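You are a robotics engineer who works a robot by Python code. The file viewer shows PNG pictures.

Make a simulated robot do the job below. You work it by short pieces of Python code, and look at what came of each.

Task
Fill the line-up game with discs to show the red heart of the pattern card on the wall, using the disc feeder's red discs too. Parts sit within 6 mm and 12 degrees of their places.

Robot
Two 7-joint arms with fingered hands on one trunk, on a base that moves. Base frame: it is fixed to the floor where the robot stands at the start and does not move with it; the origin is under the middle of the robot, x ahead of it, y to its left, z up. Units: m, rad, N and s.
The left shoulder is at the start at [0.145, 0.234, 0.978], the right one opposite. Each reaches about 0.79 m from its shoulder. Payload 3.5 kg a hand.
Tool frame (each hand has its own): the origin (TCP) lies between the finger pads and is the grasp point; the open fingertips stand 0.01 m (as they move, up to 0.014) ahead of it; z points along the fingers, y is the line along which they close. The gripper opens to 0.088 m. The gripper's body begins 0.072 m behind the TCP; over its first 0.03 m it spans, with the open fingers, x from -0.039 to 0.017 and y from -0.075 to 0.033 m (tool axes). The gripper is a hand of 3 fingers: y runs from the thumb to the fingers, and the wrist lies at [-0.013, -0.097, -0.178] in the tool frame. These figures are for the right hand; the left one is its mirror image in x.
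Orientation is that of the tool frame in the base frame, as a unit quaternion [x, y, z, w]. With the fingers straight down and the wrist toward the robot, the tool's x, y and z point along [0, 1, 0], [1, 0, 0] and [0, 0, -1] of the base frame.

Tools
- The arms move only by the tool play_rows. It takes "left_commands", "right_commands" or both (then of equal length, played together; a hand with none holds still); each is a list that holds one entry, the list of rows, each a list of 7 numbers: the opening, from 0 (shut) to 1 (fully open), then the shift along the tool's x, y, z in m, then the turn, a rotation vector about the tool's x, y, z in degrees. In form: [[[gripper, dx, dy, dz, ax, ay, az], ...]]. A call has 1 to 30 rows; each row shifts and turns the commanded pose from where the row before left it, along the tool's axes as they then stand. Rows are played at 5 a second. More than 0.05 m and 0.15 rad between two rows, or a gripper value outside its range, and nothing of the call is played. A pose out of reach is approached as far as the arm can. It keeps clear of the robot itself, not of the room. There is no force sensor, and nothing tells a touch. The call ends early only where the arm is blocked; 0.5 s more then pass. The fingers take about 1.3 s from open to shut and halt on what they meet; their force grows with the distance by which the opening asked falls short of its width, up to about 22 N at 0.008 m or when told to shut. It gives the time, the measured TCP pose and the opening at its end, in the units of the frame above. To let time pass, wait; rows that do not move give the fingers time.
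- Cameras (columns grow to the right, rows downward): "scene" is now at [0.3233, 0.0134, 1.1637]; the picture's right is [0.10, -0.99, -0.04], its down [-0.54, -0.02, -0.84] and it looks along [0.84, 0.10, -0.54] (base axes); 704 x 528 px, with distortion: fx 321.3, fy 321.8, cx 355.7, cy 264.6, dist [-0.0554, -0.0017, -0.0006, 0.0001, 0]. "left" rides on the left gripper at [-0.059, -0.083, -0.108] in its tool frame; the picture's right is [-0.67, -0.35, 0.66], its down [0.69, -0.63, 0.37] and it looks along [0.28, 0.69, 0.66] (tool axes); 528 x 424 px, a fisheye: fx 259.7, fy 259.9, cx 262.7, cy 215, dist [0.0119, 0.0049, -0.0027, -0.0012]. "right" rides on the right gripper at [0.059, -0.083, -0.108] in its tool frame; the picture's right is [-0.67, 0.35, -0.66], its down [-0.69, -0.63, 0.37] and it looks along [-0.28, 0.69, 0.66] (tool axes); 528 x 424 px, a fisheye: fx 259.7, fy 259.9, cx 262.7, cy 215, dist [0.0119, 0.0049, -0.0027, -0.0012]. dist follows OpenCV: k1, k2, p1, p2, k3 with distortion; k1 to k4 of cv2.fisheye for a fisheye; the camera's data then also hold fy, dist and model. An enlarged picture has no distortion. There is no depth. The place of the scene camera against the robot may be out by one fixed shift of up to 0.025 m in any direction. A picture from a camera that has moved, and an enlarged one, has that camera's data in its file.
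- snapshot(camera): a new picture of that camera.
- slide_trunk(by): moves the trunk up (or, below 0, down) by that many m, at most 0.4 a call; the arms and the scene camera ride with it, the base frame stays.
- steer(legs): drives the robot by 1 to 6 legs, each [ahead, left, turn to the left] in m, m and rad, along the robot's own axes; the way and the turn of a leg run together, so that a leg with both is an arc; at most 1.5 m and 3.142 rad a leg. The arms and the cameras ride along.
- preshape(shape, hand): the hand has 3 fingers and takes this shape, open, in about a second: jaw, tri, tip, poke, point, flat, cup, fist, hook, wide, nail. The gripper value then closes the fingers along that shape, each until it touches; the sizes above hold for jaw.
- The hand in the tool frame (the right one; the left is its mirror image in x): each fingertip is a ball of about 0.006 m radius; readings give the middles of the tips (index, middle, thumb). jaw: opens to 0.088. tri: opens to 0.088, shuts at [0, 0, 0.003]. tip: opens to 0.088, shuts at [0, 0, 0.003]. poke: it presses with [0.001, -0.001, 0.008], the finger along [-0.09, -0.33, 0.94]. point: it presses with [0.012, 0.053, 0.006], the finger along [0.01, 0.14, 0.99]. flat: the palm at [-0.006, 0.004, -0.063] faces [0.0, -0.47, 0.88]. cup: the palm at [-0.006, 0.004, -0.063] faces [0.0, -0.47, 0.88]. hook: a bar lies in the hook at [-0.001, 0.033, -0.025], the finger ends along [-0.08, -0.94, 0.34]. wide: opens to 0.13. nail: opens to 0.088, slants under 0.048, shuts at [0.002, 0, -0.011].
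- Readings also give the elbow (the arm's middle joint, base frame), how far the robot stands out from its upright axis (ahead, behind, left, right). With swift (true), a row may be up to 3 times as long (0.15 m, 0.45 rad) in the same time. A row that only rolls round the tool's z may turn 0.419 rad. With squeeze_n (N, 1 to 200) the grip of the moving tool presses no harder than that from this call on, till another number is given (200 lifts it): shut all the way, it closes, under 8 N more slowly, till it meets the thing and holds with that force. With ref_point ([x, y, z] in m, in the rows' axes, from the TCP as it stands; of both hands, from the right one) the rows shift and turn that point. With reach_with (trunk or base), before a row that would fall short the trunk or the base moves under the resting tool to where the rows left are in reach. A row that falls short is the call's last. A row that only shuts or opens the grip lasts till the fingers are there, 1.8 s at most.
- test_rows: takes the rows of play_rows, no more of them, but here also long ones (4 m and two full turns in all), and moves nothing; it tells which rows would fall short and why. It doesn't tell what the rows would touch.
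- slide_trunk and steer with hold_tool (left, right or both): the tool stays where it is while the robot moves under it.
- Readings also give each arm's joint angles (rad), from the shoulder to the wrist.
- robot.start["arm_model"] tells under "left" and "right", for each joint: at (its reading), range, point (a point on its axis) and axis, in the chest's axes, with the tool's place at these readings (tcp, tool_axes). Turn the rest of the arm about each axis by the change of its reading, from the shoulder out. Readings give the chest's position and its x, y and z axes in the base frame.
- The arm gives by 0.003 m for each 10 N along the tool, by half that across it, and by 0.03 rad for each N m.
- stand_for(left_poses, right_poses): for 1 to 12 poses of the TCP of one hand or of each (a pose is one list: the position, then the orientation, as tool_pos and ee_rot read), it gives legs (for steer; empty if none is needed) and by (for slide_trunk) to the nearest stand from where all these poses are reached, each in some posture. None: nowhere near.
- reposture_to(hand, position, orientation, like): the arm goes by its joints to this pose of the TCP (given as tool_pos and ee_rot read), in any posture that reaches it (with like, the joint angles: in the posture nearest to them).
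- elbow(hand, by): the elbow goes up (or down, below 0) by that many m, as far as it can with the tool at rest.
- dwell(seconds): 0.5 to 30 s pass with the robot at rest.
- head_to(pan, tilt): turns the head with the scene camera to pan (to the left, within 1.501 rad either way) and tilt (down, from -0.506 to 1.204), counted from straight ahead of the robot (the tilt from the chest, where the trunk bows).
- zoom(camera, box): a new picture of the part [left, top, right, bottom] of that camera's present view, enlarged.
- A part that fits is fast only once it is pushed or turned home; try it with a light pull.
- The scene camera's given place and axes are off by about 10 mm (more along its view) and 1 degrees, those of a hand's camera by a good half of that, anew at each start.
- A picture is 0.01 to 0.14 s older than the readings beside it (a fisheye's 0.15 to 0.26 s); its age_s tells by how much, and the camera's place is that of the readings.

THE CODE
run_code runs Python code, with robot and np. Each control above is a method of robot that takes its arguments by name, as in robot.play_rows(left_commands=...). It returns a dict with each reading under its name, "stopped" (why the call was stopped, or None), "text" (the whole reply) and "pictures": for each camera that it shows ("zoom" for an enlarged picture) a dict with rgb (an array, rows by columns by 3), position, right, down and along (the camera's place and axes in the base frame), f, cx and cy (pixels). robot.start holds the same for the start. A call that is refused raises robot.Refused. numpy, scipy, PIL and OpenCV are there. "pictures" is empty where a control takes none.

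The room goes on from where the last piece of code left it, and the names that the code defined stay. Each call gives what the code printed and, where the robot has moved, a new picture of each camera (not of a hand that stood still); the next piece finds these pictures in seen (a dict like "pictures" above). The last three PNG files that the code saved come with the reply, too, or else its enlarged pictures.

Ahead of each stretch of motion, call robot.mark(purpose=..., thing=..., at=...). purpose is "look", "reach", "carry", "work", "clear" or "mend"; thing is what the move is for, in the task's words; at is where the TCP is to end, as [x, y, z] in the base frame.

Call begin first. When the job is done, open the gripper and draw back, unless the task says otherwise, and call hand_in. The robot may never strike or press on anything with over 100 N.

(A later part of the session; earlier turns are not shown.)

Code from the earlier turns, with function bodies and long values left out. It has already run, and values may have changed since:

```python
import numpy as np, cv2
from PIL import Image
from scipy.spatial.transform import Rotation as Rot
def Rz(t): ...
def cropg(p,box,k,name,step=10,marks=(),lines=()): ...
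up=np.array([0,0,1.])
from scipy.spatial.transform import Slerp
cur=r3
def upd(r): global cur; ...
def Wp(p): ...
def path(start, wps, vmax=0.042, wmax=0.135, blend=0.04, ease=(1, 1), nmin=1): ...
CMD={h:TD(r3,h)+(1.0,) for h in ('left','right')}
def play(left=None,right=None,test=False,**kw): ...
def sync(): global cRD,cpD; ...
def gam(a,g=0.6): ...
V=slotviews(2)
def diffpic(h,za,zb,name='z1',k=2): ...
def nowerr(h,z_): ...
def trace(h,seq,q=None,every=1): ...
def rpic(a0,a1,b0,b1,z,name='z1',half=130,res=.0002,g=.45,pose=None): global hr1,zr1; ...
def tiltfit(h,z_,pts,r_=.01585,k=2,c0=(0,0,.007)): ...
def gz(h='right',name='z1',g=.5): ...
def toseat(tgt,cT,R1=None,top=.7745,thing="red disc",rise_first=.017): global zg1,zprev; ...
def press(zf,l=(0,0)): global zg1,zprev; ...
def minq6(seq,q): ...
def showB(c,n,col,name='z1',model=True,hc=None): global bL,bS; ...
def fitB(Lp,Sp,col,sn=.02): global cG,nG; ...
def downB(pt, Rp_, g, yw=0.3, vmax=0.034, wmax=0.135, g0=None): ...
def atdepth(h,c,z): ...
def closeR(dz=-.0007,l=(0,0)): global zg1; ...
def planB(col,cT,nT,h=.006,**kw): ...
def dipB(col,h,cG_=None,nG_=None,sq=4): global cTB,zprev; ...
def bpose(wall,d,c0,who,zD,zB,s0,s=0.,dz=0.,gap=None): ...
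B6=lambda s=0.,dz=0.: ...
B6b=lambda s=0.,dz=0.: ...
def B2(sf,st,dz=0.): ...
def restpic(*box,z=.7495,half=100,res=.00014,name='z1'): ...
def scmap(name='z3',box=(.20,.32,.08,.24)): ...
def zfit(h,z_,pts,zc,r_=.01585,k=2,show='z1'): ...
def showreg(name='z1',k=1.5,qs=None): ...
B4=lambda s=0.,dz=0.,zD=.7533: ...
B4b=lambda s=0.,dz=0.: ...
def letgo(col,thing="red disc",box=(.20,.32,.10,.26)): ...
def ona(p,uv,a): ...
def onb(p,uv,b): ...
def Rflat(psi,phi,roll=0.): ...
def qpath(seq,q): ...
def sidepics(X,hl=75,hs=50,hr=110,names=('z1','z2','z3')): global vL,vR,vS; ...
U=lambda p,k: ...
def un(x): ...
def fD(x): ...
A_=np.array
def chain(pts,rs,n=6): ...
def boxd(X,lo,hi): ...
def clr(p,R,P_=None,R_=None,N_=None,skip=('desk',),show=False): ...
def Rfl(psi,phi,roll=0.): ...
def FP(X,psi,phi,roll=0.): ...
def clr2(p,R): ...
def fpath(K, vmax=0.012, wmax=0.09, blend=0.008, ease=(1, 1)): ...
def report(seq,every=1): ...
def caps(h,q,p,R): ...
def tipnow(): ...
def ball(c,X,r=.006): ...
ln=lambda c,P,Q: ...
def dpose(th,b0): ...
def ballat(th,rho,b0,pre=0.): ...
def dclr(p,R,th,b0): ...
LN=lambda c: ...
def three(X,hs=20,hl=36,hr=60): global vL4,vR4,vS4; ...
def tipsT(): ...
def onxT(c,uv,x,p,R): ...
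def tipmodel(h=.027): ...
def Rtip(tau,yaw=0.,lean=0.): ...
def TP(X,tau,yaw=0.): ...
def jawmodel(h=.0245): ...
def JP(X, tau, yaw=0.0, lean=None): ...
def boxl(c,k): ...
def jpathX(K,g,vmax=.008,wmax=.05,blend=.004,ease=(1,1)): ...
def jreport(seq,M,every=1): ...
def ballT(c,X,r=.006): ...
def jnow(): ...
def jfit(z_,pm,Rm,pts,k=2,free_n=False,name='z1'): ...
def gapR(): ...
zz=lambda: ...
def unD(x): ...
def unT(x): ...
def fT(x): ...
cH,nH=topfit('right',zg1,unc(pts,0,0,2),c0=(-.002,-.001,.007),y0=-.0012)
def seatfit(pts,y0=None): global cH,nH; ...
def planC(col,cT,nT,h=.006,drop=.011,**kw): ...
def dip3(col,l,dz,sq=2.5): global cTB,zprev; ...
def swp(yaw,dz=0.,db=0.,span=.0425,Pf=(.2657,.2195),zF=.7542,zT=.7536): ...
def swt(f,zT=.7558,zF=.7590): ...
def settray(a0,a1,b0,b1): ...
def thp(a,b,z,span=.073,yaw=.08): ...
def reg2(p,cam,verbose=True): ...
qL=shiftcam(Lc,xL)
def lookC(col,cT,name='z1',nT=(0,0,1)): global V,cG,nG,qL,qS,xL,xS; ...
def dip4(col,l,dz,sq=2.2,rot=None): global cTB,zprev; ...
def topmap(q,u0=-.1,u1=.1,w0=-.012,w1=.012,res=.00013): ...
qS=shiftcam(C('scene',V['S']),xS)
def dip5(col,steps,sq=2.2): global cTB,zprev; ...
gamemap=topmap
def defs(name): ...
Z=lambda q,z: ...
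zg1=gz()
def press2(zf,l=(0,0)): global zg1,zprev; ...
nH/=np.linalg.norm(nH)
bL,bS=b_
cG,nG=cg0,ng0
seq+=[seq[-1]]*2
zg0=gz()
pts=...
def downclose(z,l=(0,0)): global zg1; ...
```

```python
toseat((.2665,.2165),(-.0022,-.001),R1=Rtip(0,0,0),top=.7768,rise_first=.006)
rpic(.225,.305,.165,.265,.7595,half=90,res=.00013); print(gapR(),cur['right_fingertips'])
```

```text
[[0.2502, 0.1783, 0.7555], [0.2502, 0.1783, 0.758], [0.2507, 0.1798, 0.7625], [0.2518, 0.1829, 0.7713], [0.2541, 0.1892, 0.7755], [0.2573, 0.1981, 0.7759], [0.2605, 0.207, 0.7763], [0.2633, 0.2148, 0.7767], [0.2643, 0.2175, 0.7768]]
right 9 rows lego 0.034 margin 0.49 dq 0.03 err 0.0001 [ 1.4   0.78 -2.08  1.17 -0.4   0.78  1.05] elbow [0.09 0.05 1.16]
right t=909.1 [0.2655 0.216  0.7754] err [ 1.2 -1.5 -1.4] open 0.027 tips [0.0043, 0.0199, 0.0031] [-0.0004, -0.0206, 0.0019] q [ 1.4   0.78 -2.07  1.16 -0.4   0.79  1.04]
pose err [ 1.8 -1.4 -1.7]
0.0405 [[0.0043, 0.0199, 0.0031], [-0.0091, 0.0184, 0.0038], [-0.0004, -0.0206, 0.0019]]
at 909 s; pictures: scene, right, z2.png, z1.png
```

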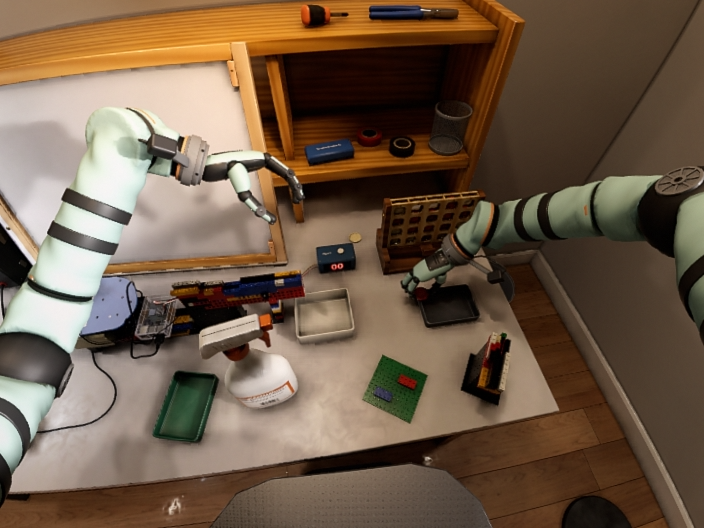

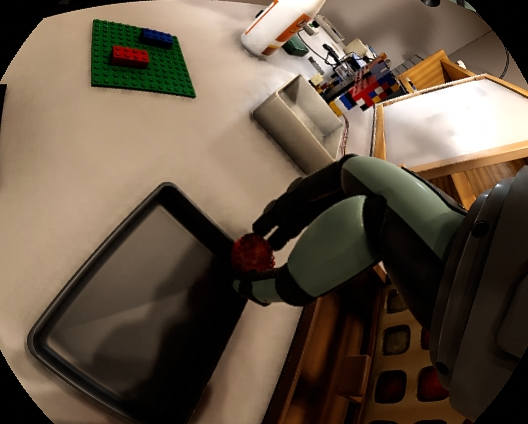

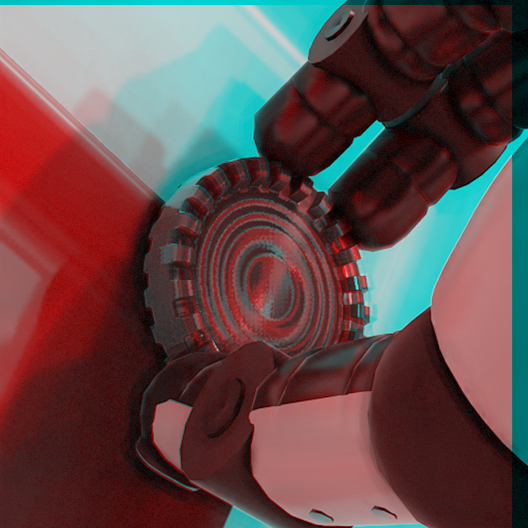

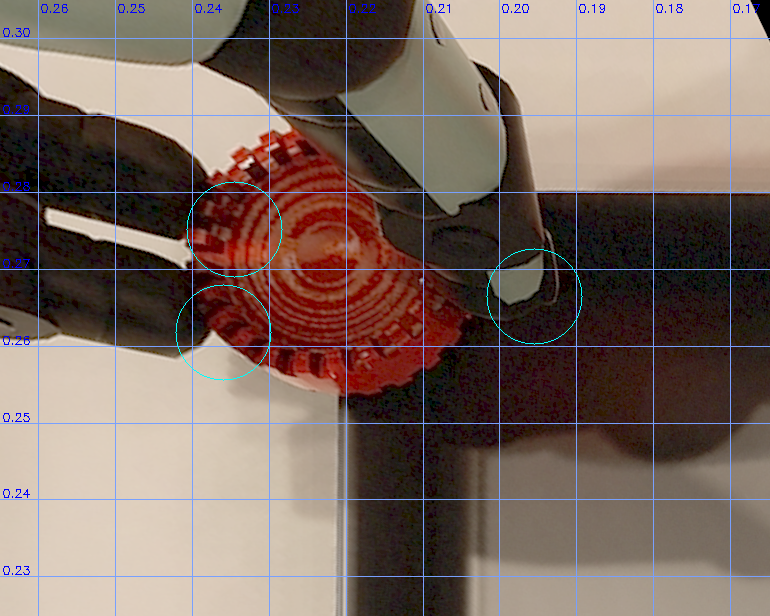

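```python
press2(.7680,(0,-.0003)); print(gapR())
```

```text
right t=910.6 [0.2627 0.2161 0.768 ] err [-1.6 -1.1  0. ] open 0.0269 tips [0.0043, 0.0199, 0.0031] [-0.0004, -0.0206, 0.0019] q [ 1.38  0.76 -2.07  1.13 -0.4   0.8   1.03]
(array([ 1.8, -0.8, -1.6]), array([-0.0025,  0.0016,  0.0058])) [[0.0043, 0.0199, 0.0031], [-0.0091, 0.0184, 0.0038], [-0.0004, -0.0206, 0.0019]]
0.0405
at 911 s; pictures: scene, right, z1.png, z2.png
```

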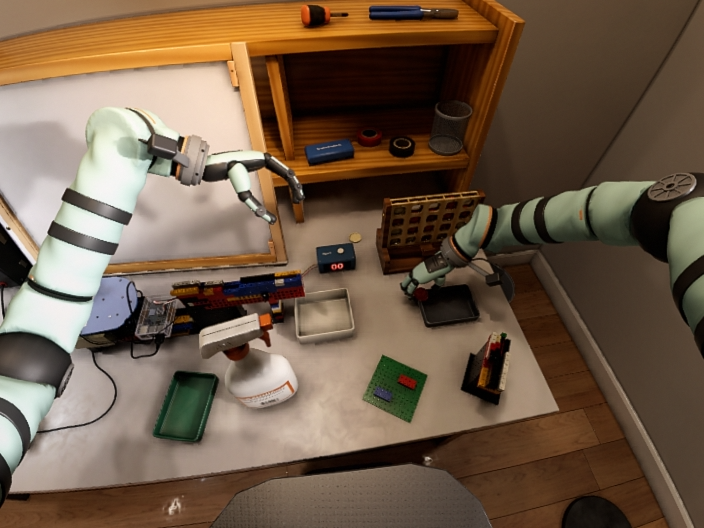

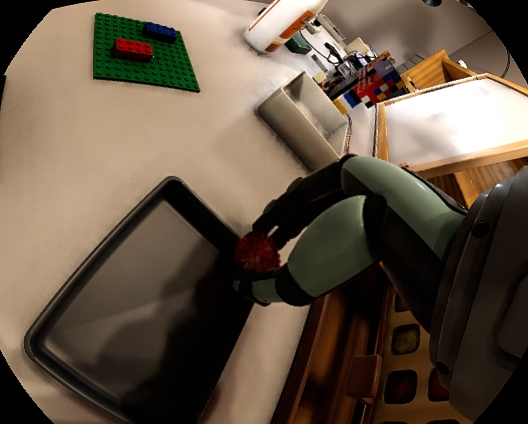

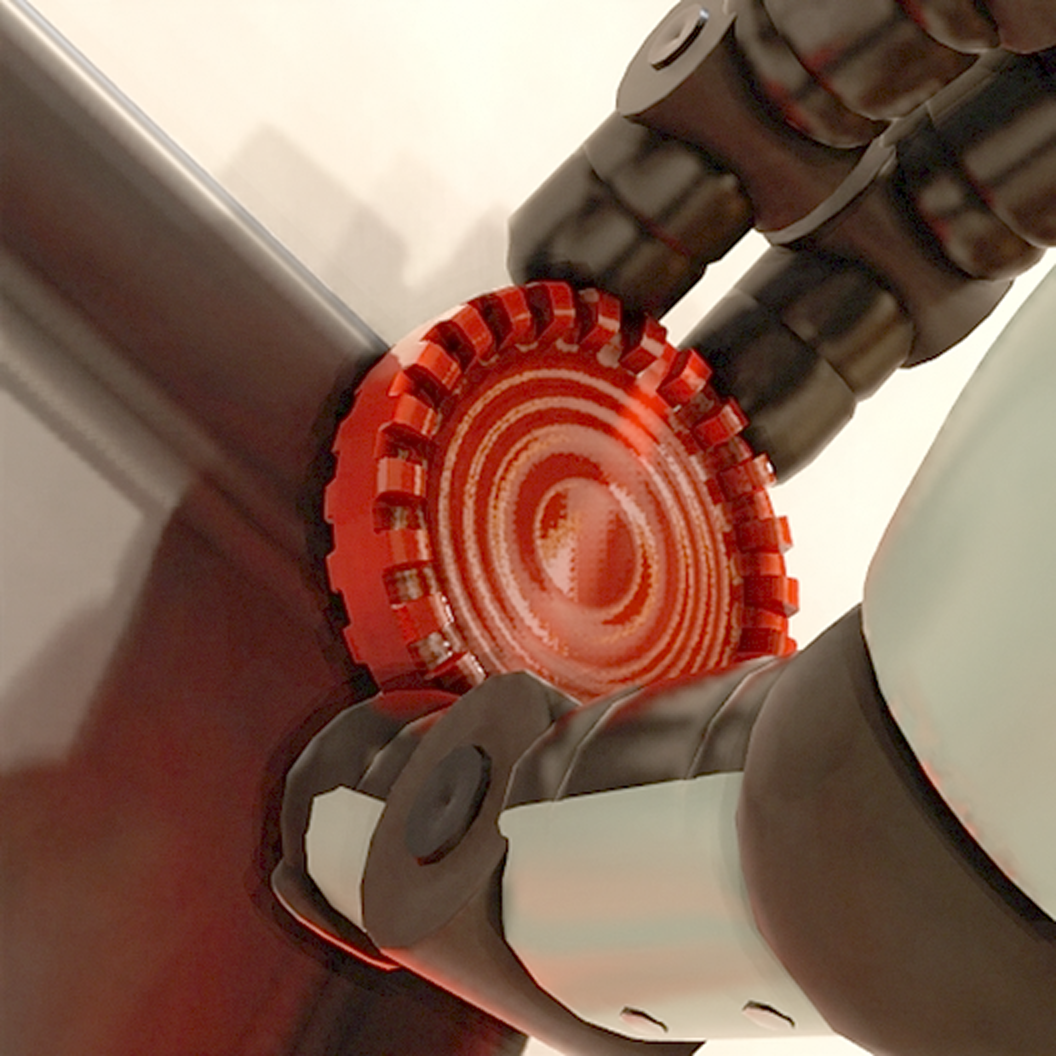

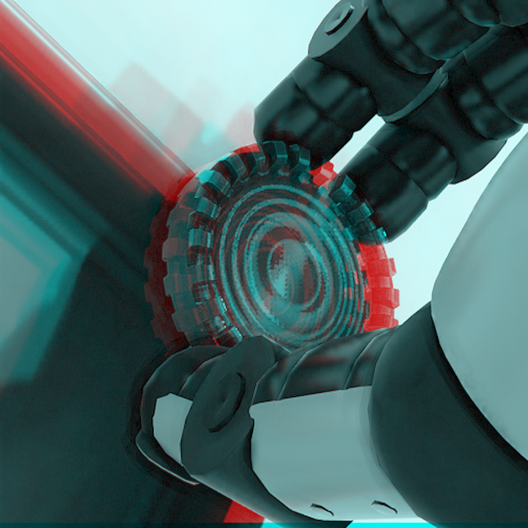

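```python
pts=[(497,292),(550,281),(598,290),(655,316),(700,353),(738,402),(768,457),(789,518),(798,582),(797,648),(447,320),(413,357),(392,395),(377,460),(376,525),(390,600),(408,635)]
cH0=cH.copy(); seatfit(pts,-.0003)
cTB=A_([-.0025,-.0017,.0056])+(cH-cH0)*A_([1,1,.7]); nH=nH-A_([.02,-.01,0]); nH/=np.linalg.norm(nH); print(cTB,nH); assert np.abs(cH-cH0).max()<.0012
seq,Kf=planC(2,cTB,nH,yw=.5,vmax=.016,wmax=.086,back=.016,roll=.12); pf,Rf,_=seq[-1]
seq+=[(pf-up*.0008,Rf,0)]; assert len(seq)<=30
robot.mark(purpose="carry", thing="red disc to column 2", at=Wp(Kf[0]-up*.009))
zprev=zg1; play(right=seq,squeeze_n=2.2); upd(robot.dwell(seconds=.5))
lookC(2,cTB,nT=-nH); diffpic('right',zprev,V['R'],'z2',k=1); Image.fromarray(np.concatenate([gamemap(qS),gamemap(qL)],0)).save('z3.png'); print(cur['right_fingertips'],nowerr('right',V['R']))
```

```text
circle through balls [-0.25 -0.1  20.51]
disc in tool [-1.59 -0.29  4.09] [ 0.024 -0.038 -0.999] r 15.86 rms 0.60
ball heights over top [-2.5 -3.5  0.1] radii [21.  20.1 20.2]
[-0.0024 -0.0017  0.0059] [ 0.0042 -0.0277 -0.9996]
min q6 0.18 right 28 rows lego 0.044 margin 0.49 dq 0.11 err 0.0001 [ 0.47  0.67 -0.52  1.49 -0.32  0.25 -0.51] elbow [-0.06  0.02  0.98]
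right t=916.6 [0.3886 0.2135 0.9382] err [-0.8 -0.4 -2.6] open 0.0265 tips [0.0043, 0.0199, 0.0031] [0.0003, -0.0208, 0.0033] q [ 0.48  0.66 -0.52  1.47 -0.34  0.27 -0.5 ]
S [ 0.18 -0.12 -1.54  1.24] score 139
L [-0.5  -1.07 -6.76 -0.59] score 94
by pose: u 0.54 w 0.64 h 3.14 [-0.006  1.     0.   ]
[[0.0043, 0.0199, 0.0031], [-0.0092, 0.019, 0.0025], [0.0003, -0.0208, 0.0033]] (array([ 1.8, -0.9, -1.4]), array([-0.0033, -0.0016,  0.0044]))
at 917 s; pictures: scene, right, z1.png, z2.png, z3.png
```

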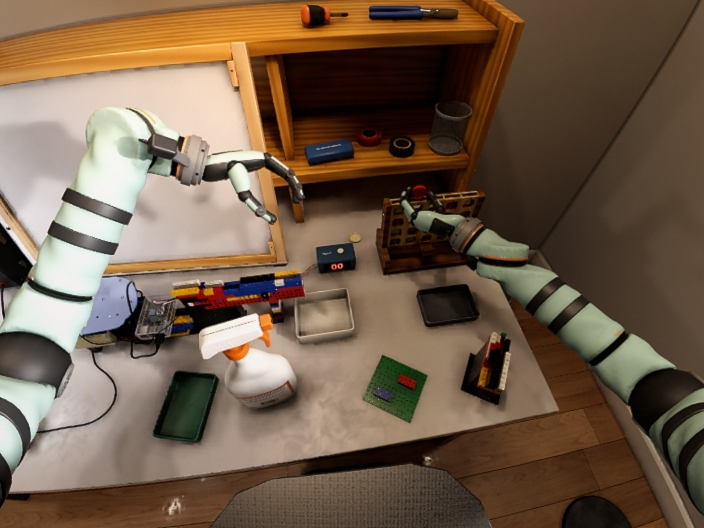

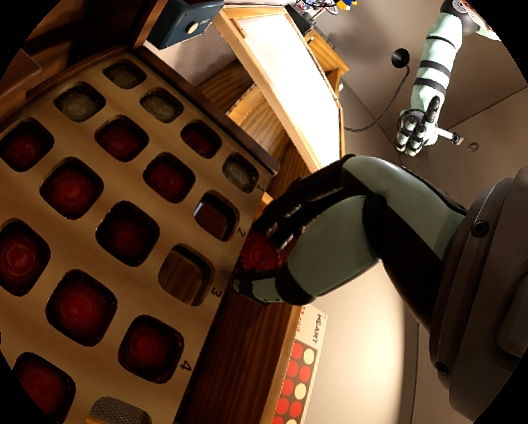

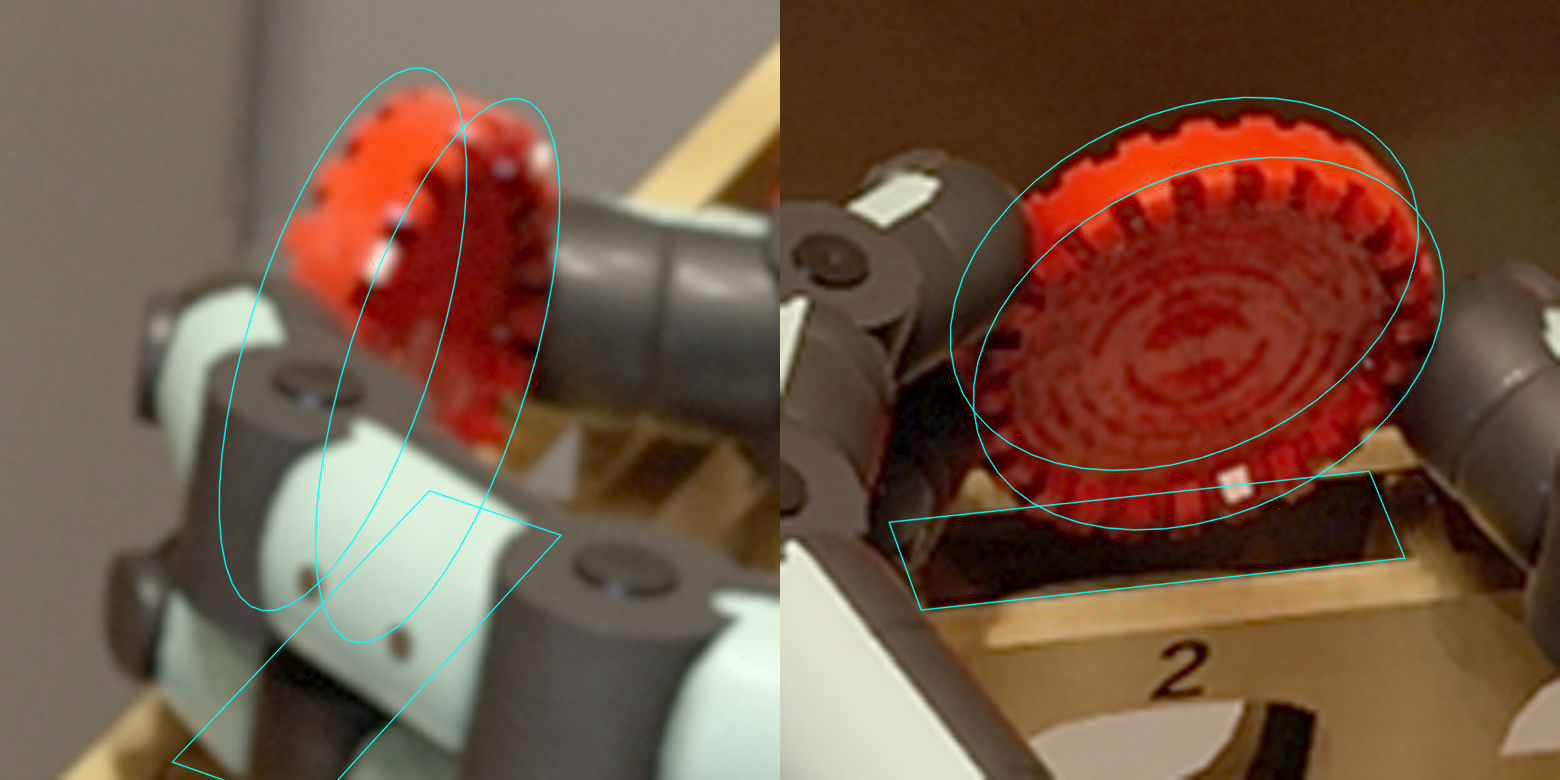

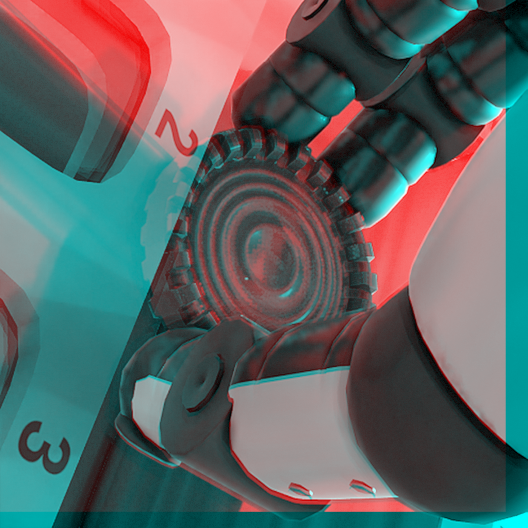

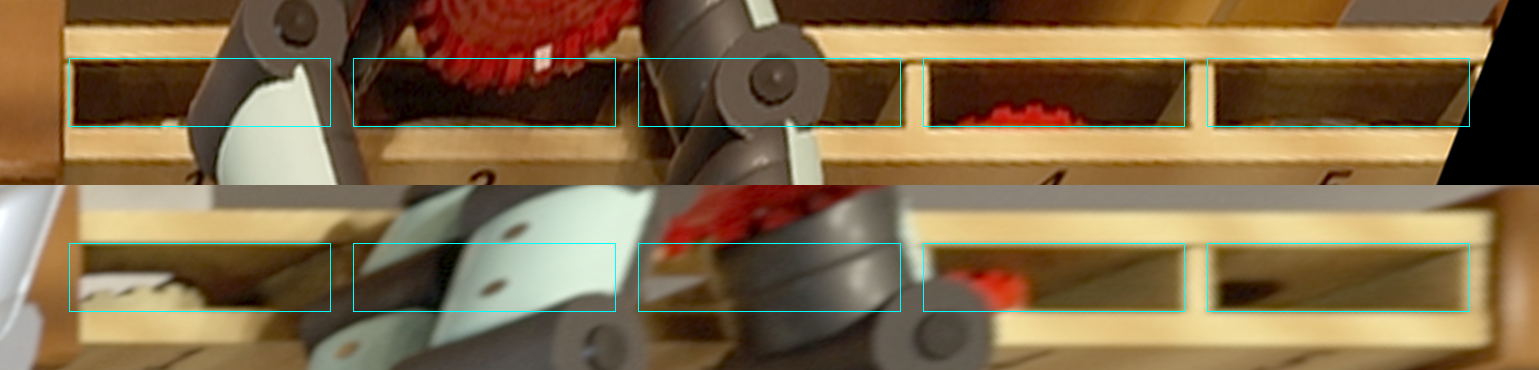

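```python
Lp=[(284,240),(314,182),(343,135),(375,104),(402,89),(432,86),(478,97),(520,113),(548,143),(557,185),(556,232),(548,300),(536,365),(520,420)]
Sp=[(1028,207),(1062,172),(1118,139),(1185,120),(1255,114),(1305,120),(1350,138),(1390,170),(1418,212),(1433,262),(1436,310),(1425,358),(1402,402),(1368,445),(1325,478),(1280,503),(1235,520),(1180,535),(1125,539),(1070,530),(1030,510),(997,476),(978,432),(977,390)]
cg0,ng0=cG.copy(),nG.copy(); b_=(bL,bS)
fitB(Lp,Sp,2,sn=.05); bL,bS=b_; cG,nG=cg0,ng0
fitB(Lp,Sp,2,sn=.01)
```

```text
LS: u 0.71 w 0.65 n [-0.006  1.    -0.004] foot w 0.59 h 2.09 pad [-0.14 -0.77] rms 0.61
LS: u 0.71 w 0.67 n [-0.006  1.    -0.002] foot w 0.64 h 2.07 pad [-0.08 -0.74] rms 0.62
at 917 s; pictures: z1.png
```

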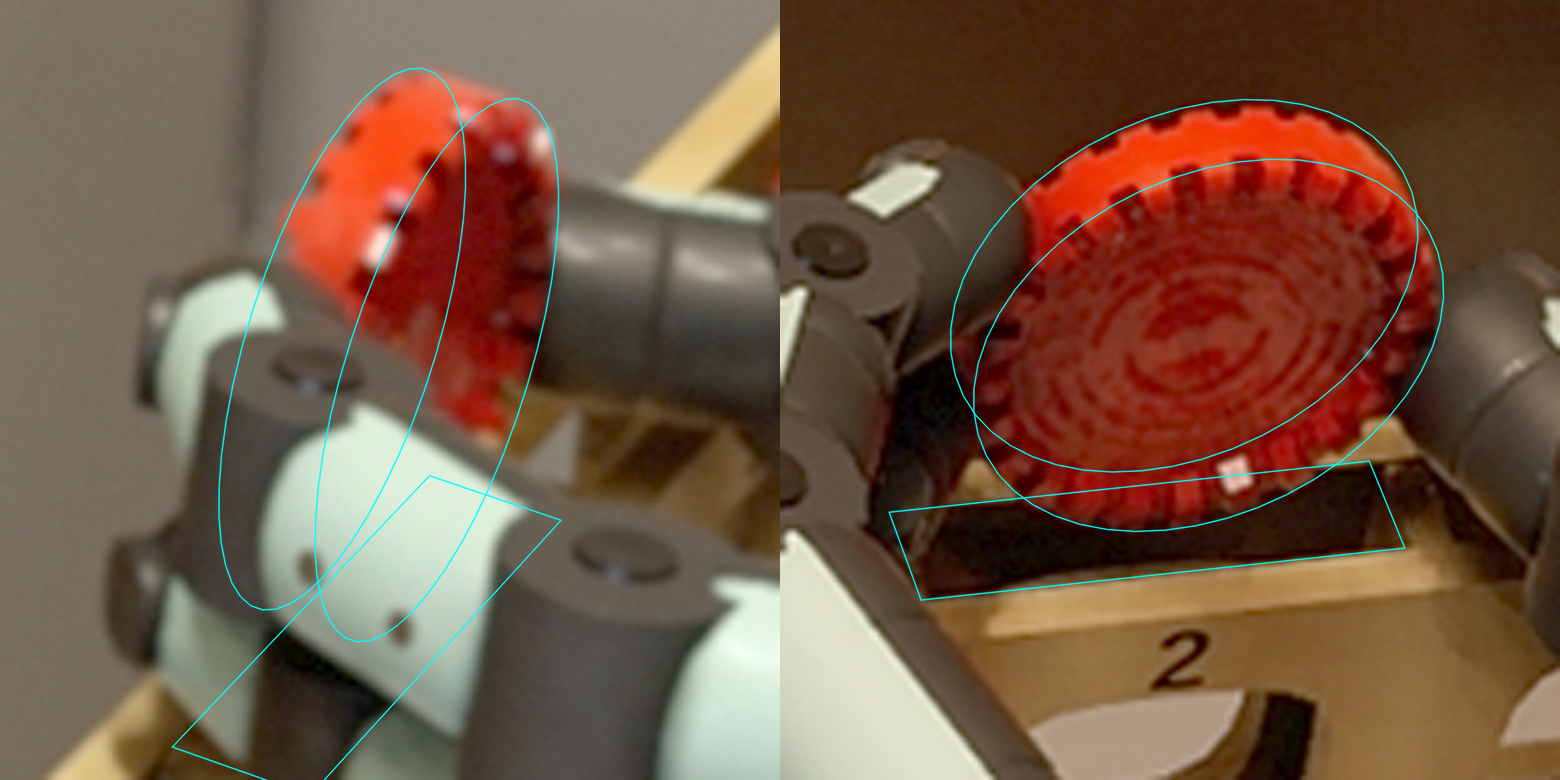

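```python
dip5(2,[(-.45,0,-1.0),(-.5,.1,-2.4),(-.5,.1,-4.2),(-.5,.1,-5.5),(-.5,.1,-6.0)])
```

```text
right t=918.6 [0.3883 0.2136 0.9341] err [-0.6 -0.4 -0.7] open 0.0265 tips [0.0062, 0.0172, 0.0028] [-0.0004, -0.0199, 0.0023] q [ 0.48  0.66 -0.52  1.46 -0.35  0.28 -0.51]
S [-1.31  0.1  -1.33 -0.94] score 132
L [-0.69 -0.99 -6.63 -5.  ] score 106
by pose: u 1.15 w -0.24 h -3.58 [-0.007  1.    -0.001]
[[0.0062, 0.0172, 0.0028], [-0.0097, 0.0186, 0.0035], [-0.0004, -0.0199, 0.0023]] (array([ 1. , -1.8, -2.7]), array([-0.0041,  0.0005,  0.0064]))
at 920 s; pictures: scene, right, z1.png, z2.png
```

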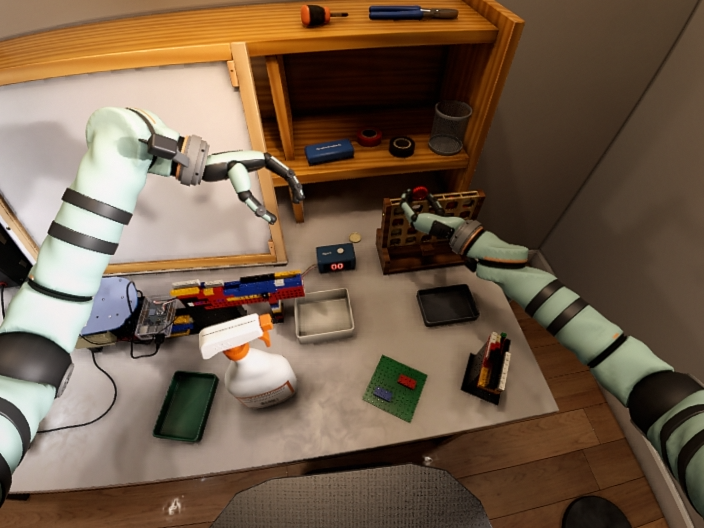

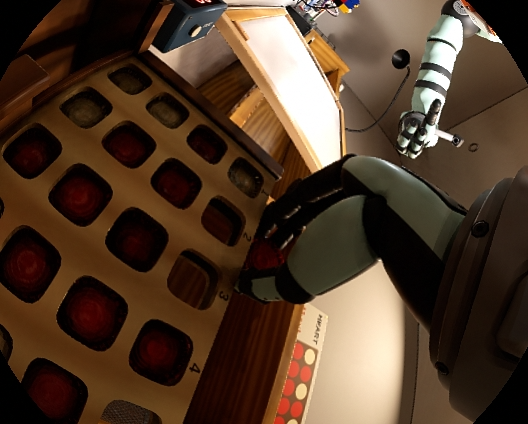

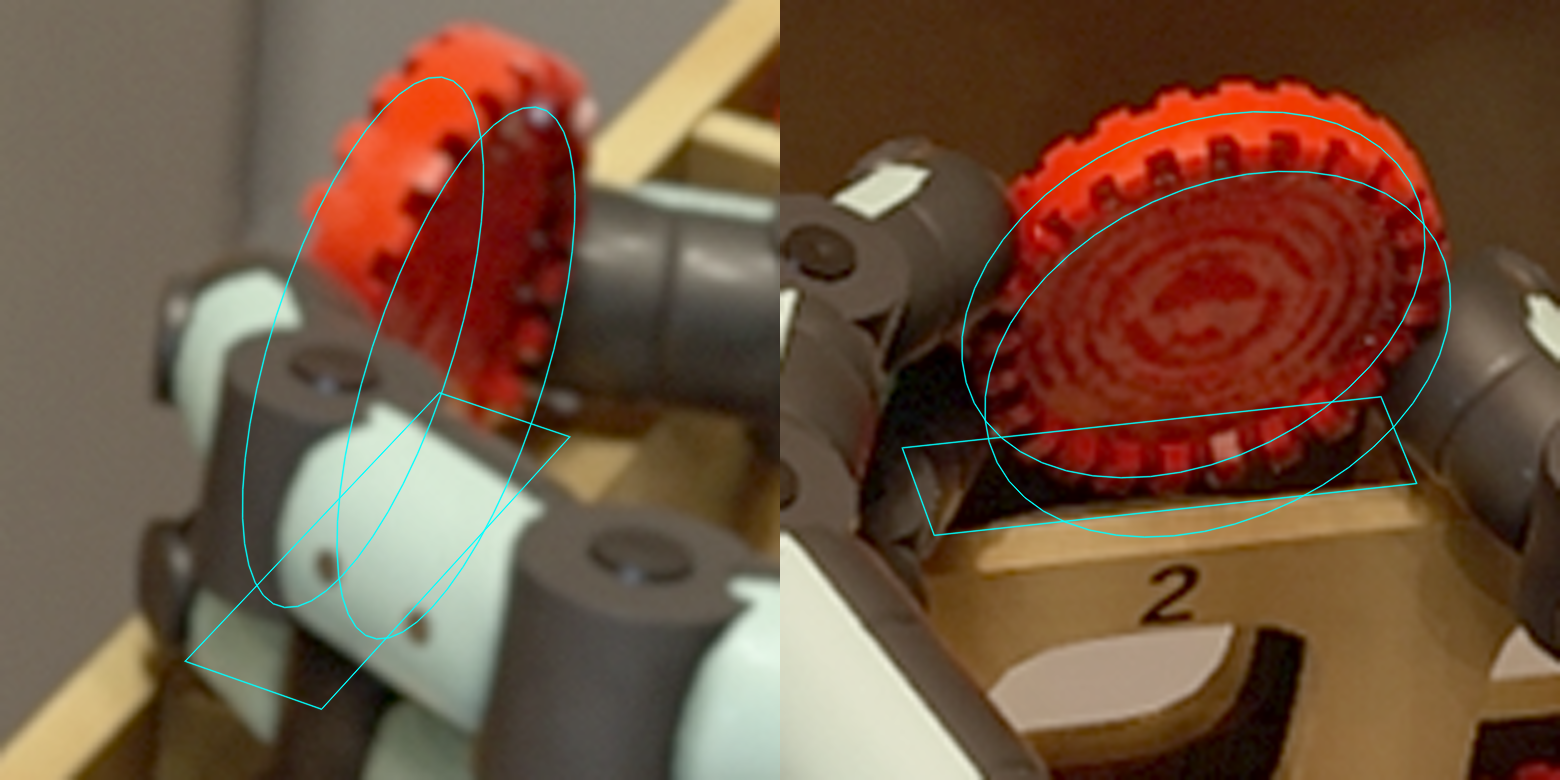

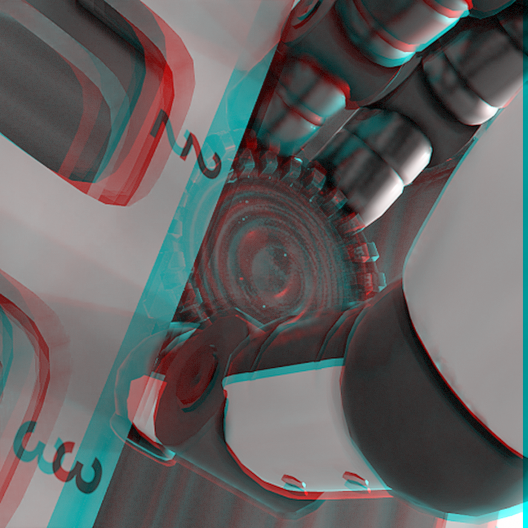

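```python
Lp=[(303,212),(335,135),(368,92),(402,55),(432,33),(468,22),(510,33),(555,52),(583,78),(597,115),(592,160),(575,235),(555,310),(540,365),(522,408)]
Sp=[(1008,188),(1045,150),(1100,115),(1160,92),(1222,79),(1285,80),(1340,92),(1385,120),(1420,165),(1440,215),(1448,255),(1441,300),(1420,345),(1392,385),(1358,420),(1318,447),(1275,466),(1228,481),(1180,491),(1125,493),(1072,486),(1025,468),(990,435),(975,390),(974,345)]
cg0,ng0=cG.copy(),nG.copy(); b_=(bL,bS); nG=A_([0,.995,.1]); cG=cG+A_([0,0,.003])
fitB(Lp,Sp,2,sn=.1)
Image.fromarray(cropg(dict(rgb=gam(V['R']['rgb'],.4)),(0,0,528,528),2,None)).save('z2.png'); Image.fromarray(np.concatenate([gamemap(qS),gamemap(qL)],0)).save('z3.png')
```

```text
LS: u -0.04 w -0.84 n [0.001 0.999 0.054] foot w 0.02 h 0.52 pad [1.09 0.3 ] rms 0.70
at 920 s; pictures: z1.png, z2.png, z3.png
```

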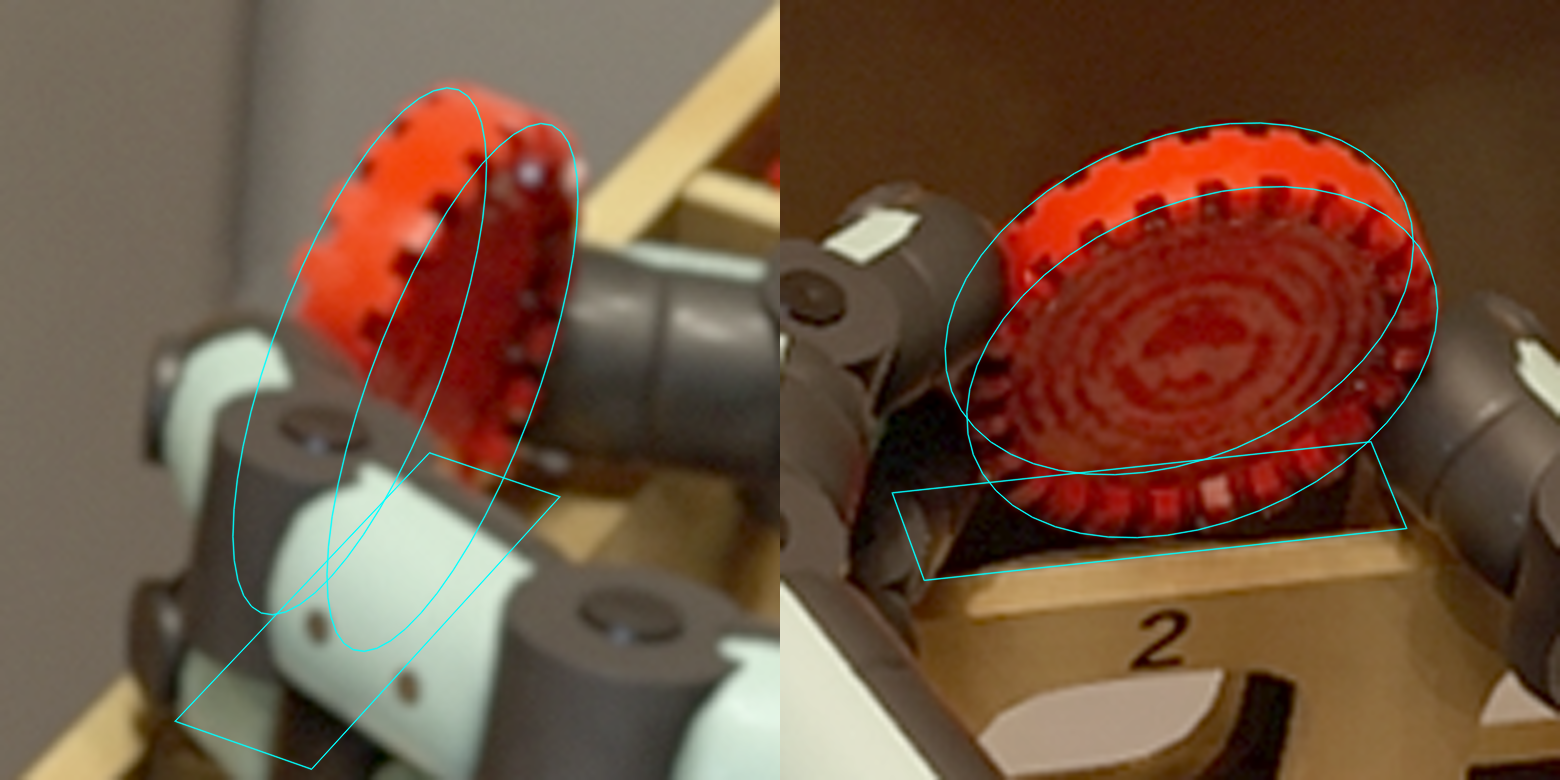

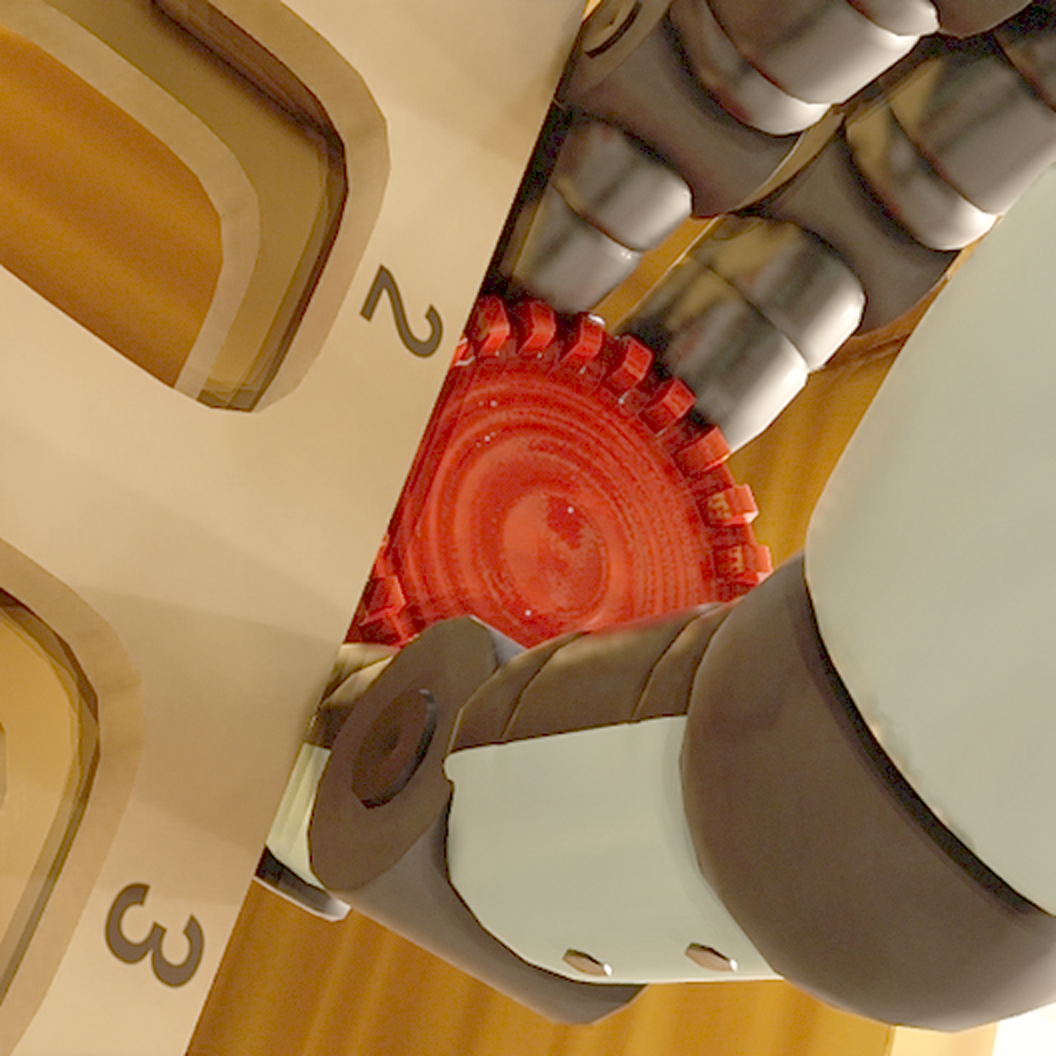

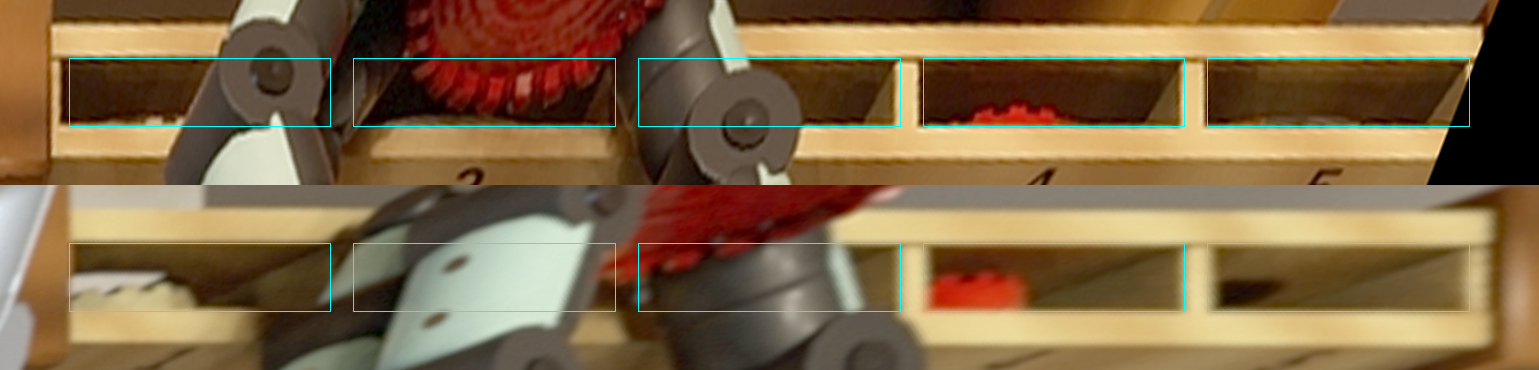

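```python
p,R,_=CMD['right']
robot.mark(purpose="mend", thing="red disc, shifted in the fingers, back to the black tray to be gripped anew", at=Wp((.243,.165,.7545)))
zprev=V['R']; play(right=[(p+A_([-.0003,0,.0015]),R,0),(p+A_([-.001,0,.0045]),R,0),(p+A_([-.002,0,.008]),R,0),(p+A_([-.003,0,.0095]),R,0)],squeeze_n=2.2)
zg1=gz(); diffpic('right',zprev,zg1,'z2',k=1)
```

```text
right t=921.3 [0.3866 0.2118 0.9436] err [ 0.7 -2.3 -0.7] open 0.0246 tips [0.0062, 0.0172, 0.0028] [0.0001, -0.02, 0.0038] q [ 0.47  0.68 -0.52  1.5  -0.34  0.25 -0.49]
(array([ 0.7, -1.9, -2.7]), array([-0.006 ,  0.0016,  0.0069])) [[0.0062, 0.0172, 0.0028], [-0.0101, 0.0191, 0.0036], [0.0001, -0.02, 0.0038]]
at 921 s; pictures: scene, right, z1.png, z2.png
```

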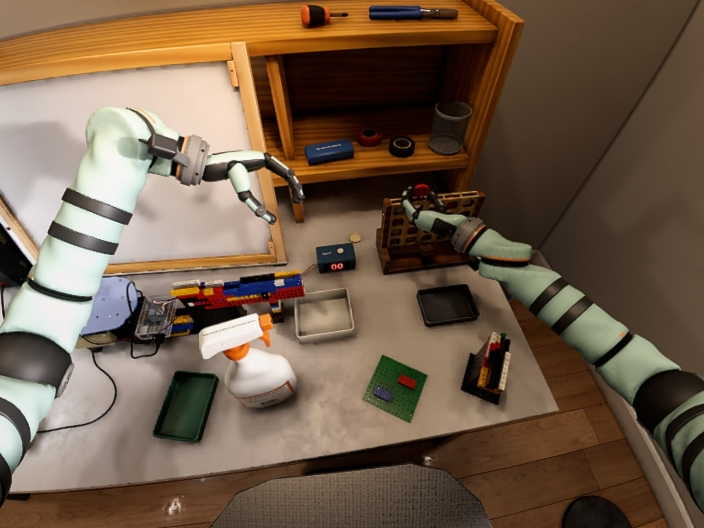

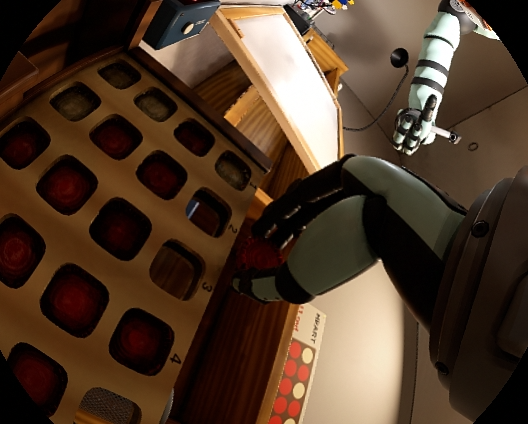

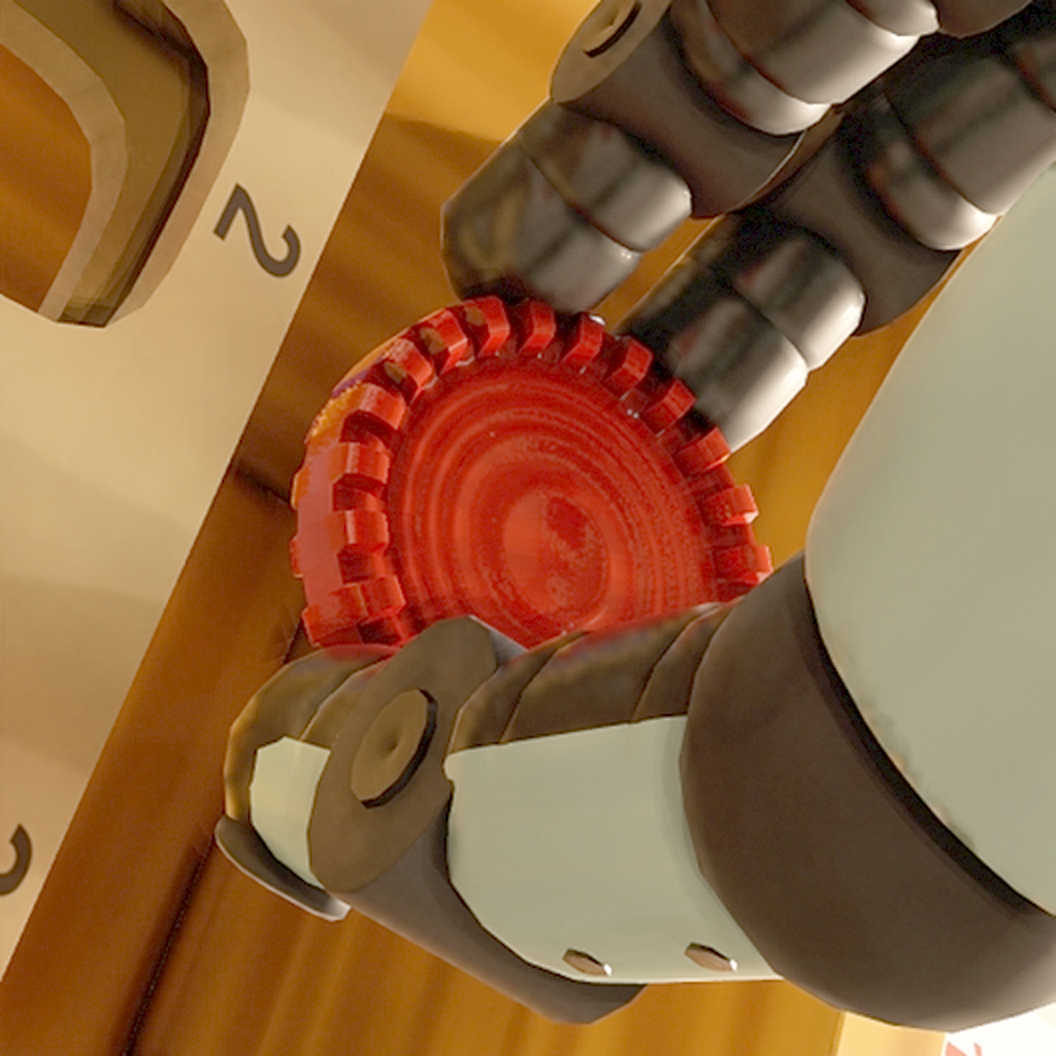

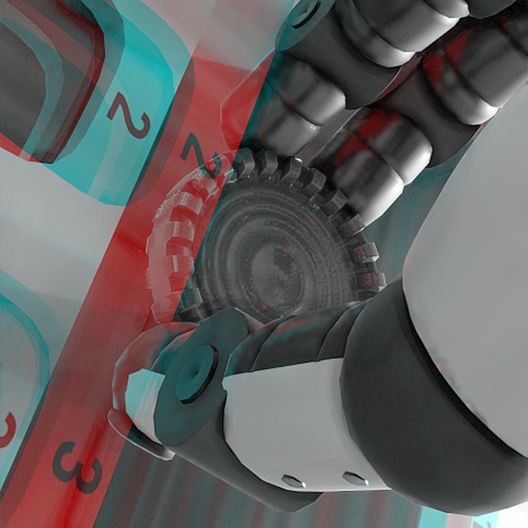

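```python
pts=[(447,307),(498,297),(552,305),(603,322),(650,349),(692,392),(727,440),(755,500),(770,560),(405,338),(368,388),(345,415),(335,480),(341,520),(338,590),(360,640)]
cHs,nHs=cH.copy(),nH.copy(); seatfit(pts,-.0003); print(cHs)
```

```text
circle through balls [-4.09 -0.21 20.23]
disc in tool [-5.13 -0.32  5.69] [ 0.099 -0.049 -0.994] r 15.95 rms 1.39
ball heights over top [ 0.2 -2.3  0.5] radii [20.8 20.1 20.2]
[-0.0016 -0.0003  0.0041]
at 921 s; pictures: z1.png
```

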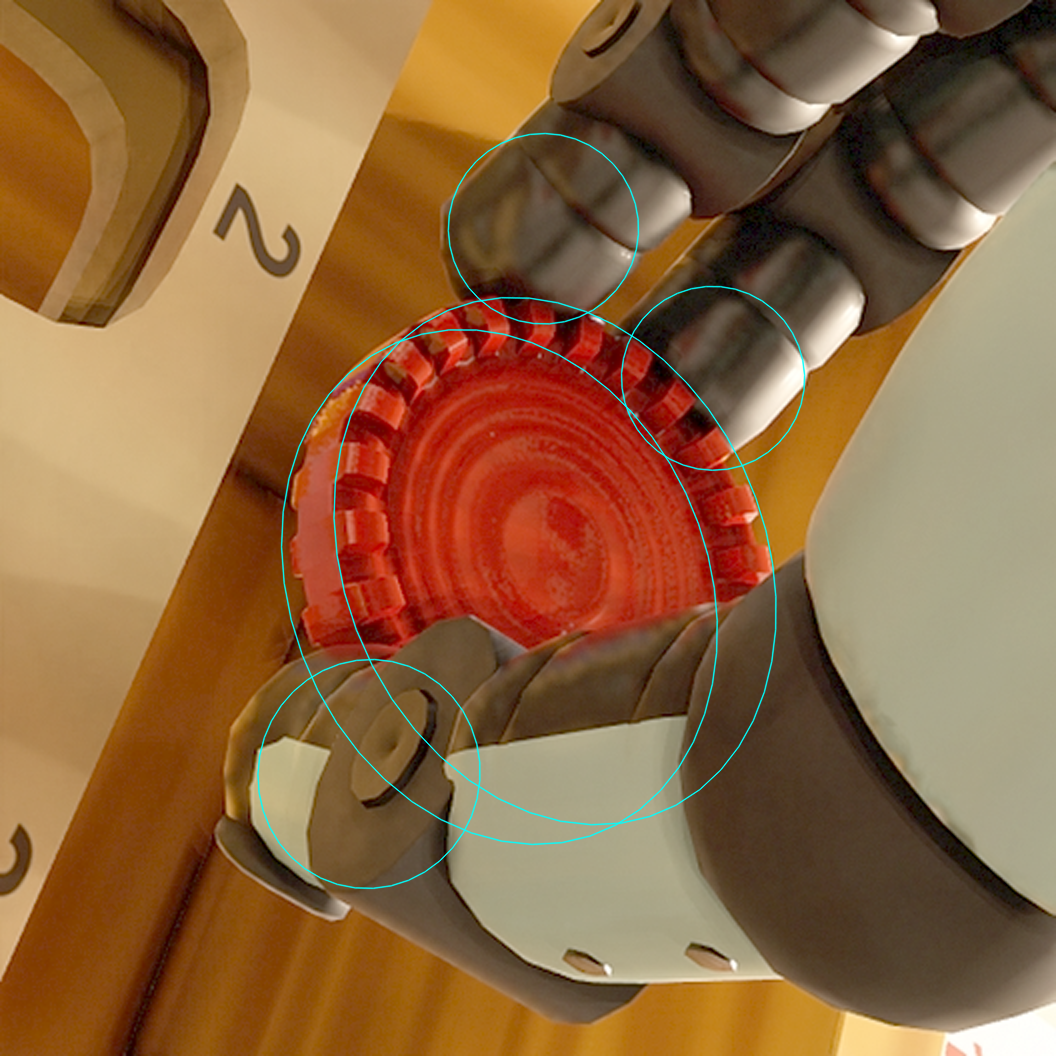

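```python
p,R,_=CMD['right']; RG=Rtip(0,0,0); pg=A_([.243,.170,.7553])-RG@A_([-.0051,0,0]); p1=p+A_([-.022,0,.001]); p2=Z(pg,.790)
Rm_=Rz(.5)@Slerp([0,1],Rot.from_matrix([R,RG]))(.5).as_matrix(); pm_=(p1+p2)/2+A_([-.012,0,.012])
seq=path(CMD['right'],[(p1,R,0),(pm_,Rm_,0),(p2,RG,0),(Z(pg,.7575),RG,0)],vmax=.017,wmax=.09,blend=.012); seq+=[(Z(pg,.7558),RG,0),(pg,RG,0)]
sync(); print('min q6 %.2f'%minq6(seq,cur['right_joint angles'])); trace('right',seq,None,0); print(min(clr(s_[0],s_[1],*jawmodel(.021)) for s_ in seq),np.round([s_[0] for s_ in seq[-6:]],4))
```

```text
min q6 0.18
right 28 rows lego 0.027 margin 0.52 dq 0.11 err 0.0001 [ 1.31  0.89 -2.02  1.2  -0.46  0.8   0.96] elbow [0.07 0.02 1.15]
0.013943611778529891 [[0.2397 0.1708 0.7915]
 [0.2379 0.17   0.7777]
 [0.2379 0.17   0.7628]
 [0.2379 0.17   0.7575]
 [0.2379 0.17   0.7558]
 [0.2379 0.17   0.7553]]
at 921 s; pictures: none, as the robot has not moved
```

```python
play(right=seq+[(pg,RG,0),(pg,RG,.41)],squeeze_n=2.2); zg0=gz(); restpic(.20,.285,.115,.225,name='z2')
```

```text
right t=928.4 [0.2396 0.1673 0.7535] err [ 1.7 -2.7 -1.8] open 0.0379 tips [0.005, 0.0222, 0.003] [0.0, -0.0278, 0.0026] q [ 1.3   0.87 -2.02  1.16 -0.47  0.82  0.94]
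(array([ 2.4, -3.3, -1.8]), array([-0.0018, -0.    ,  0.0091])) [[0.005, 0.0222, 0.003], [-0.0098, 0.0257, 0.0026], [0.0, -0.0278, 0.0026]]
pose err [ 2.4 -3.3 -1.8]
at 928 s; pictures: scene, right, z1.png, z2.png
```

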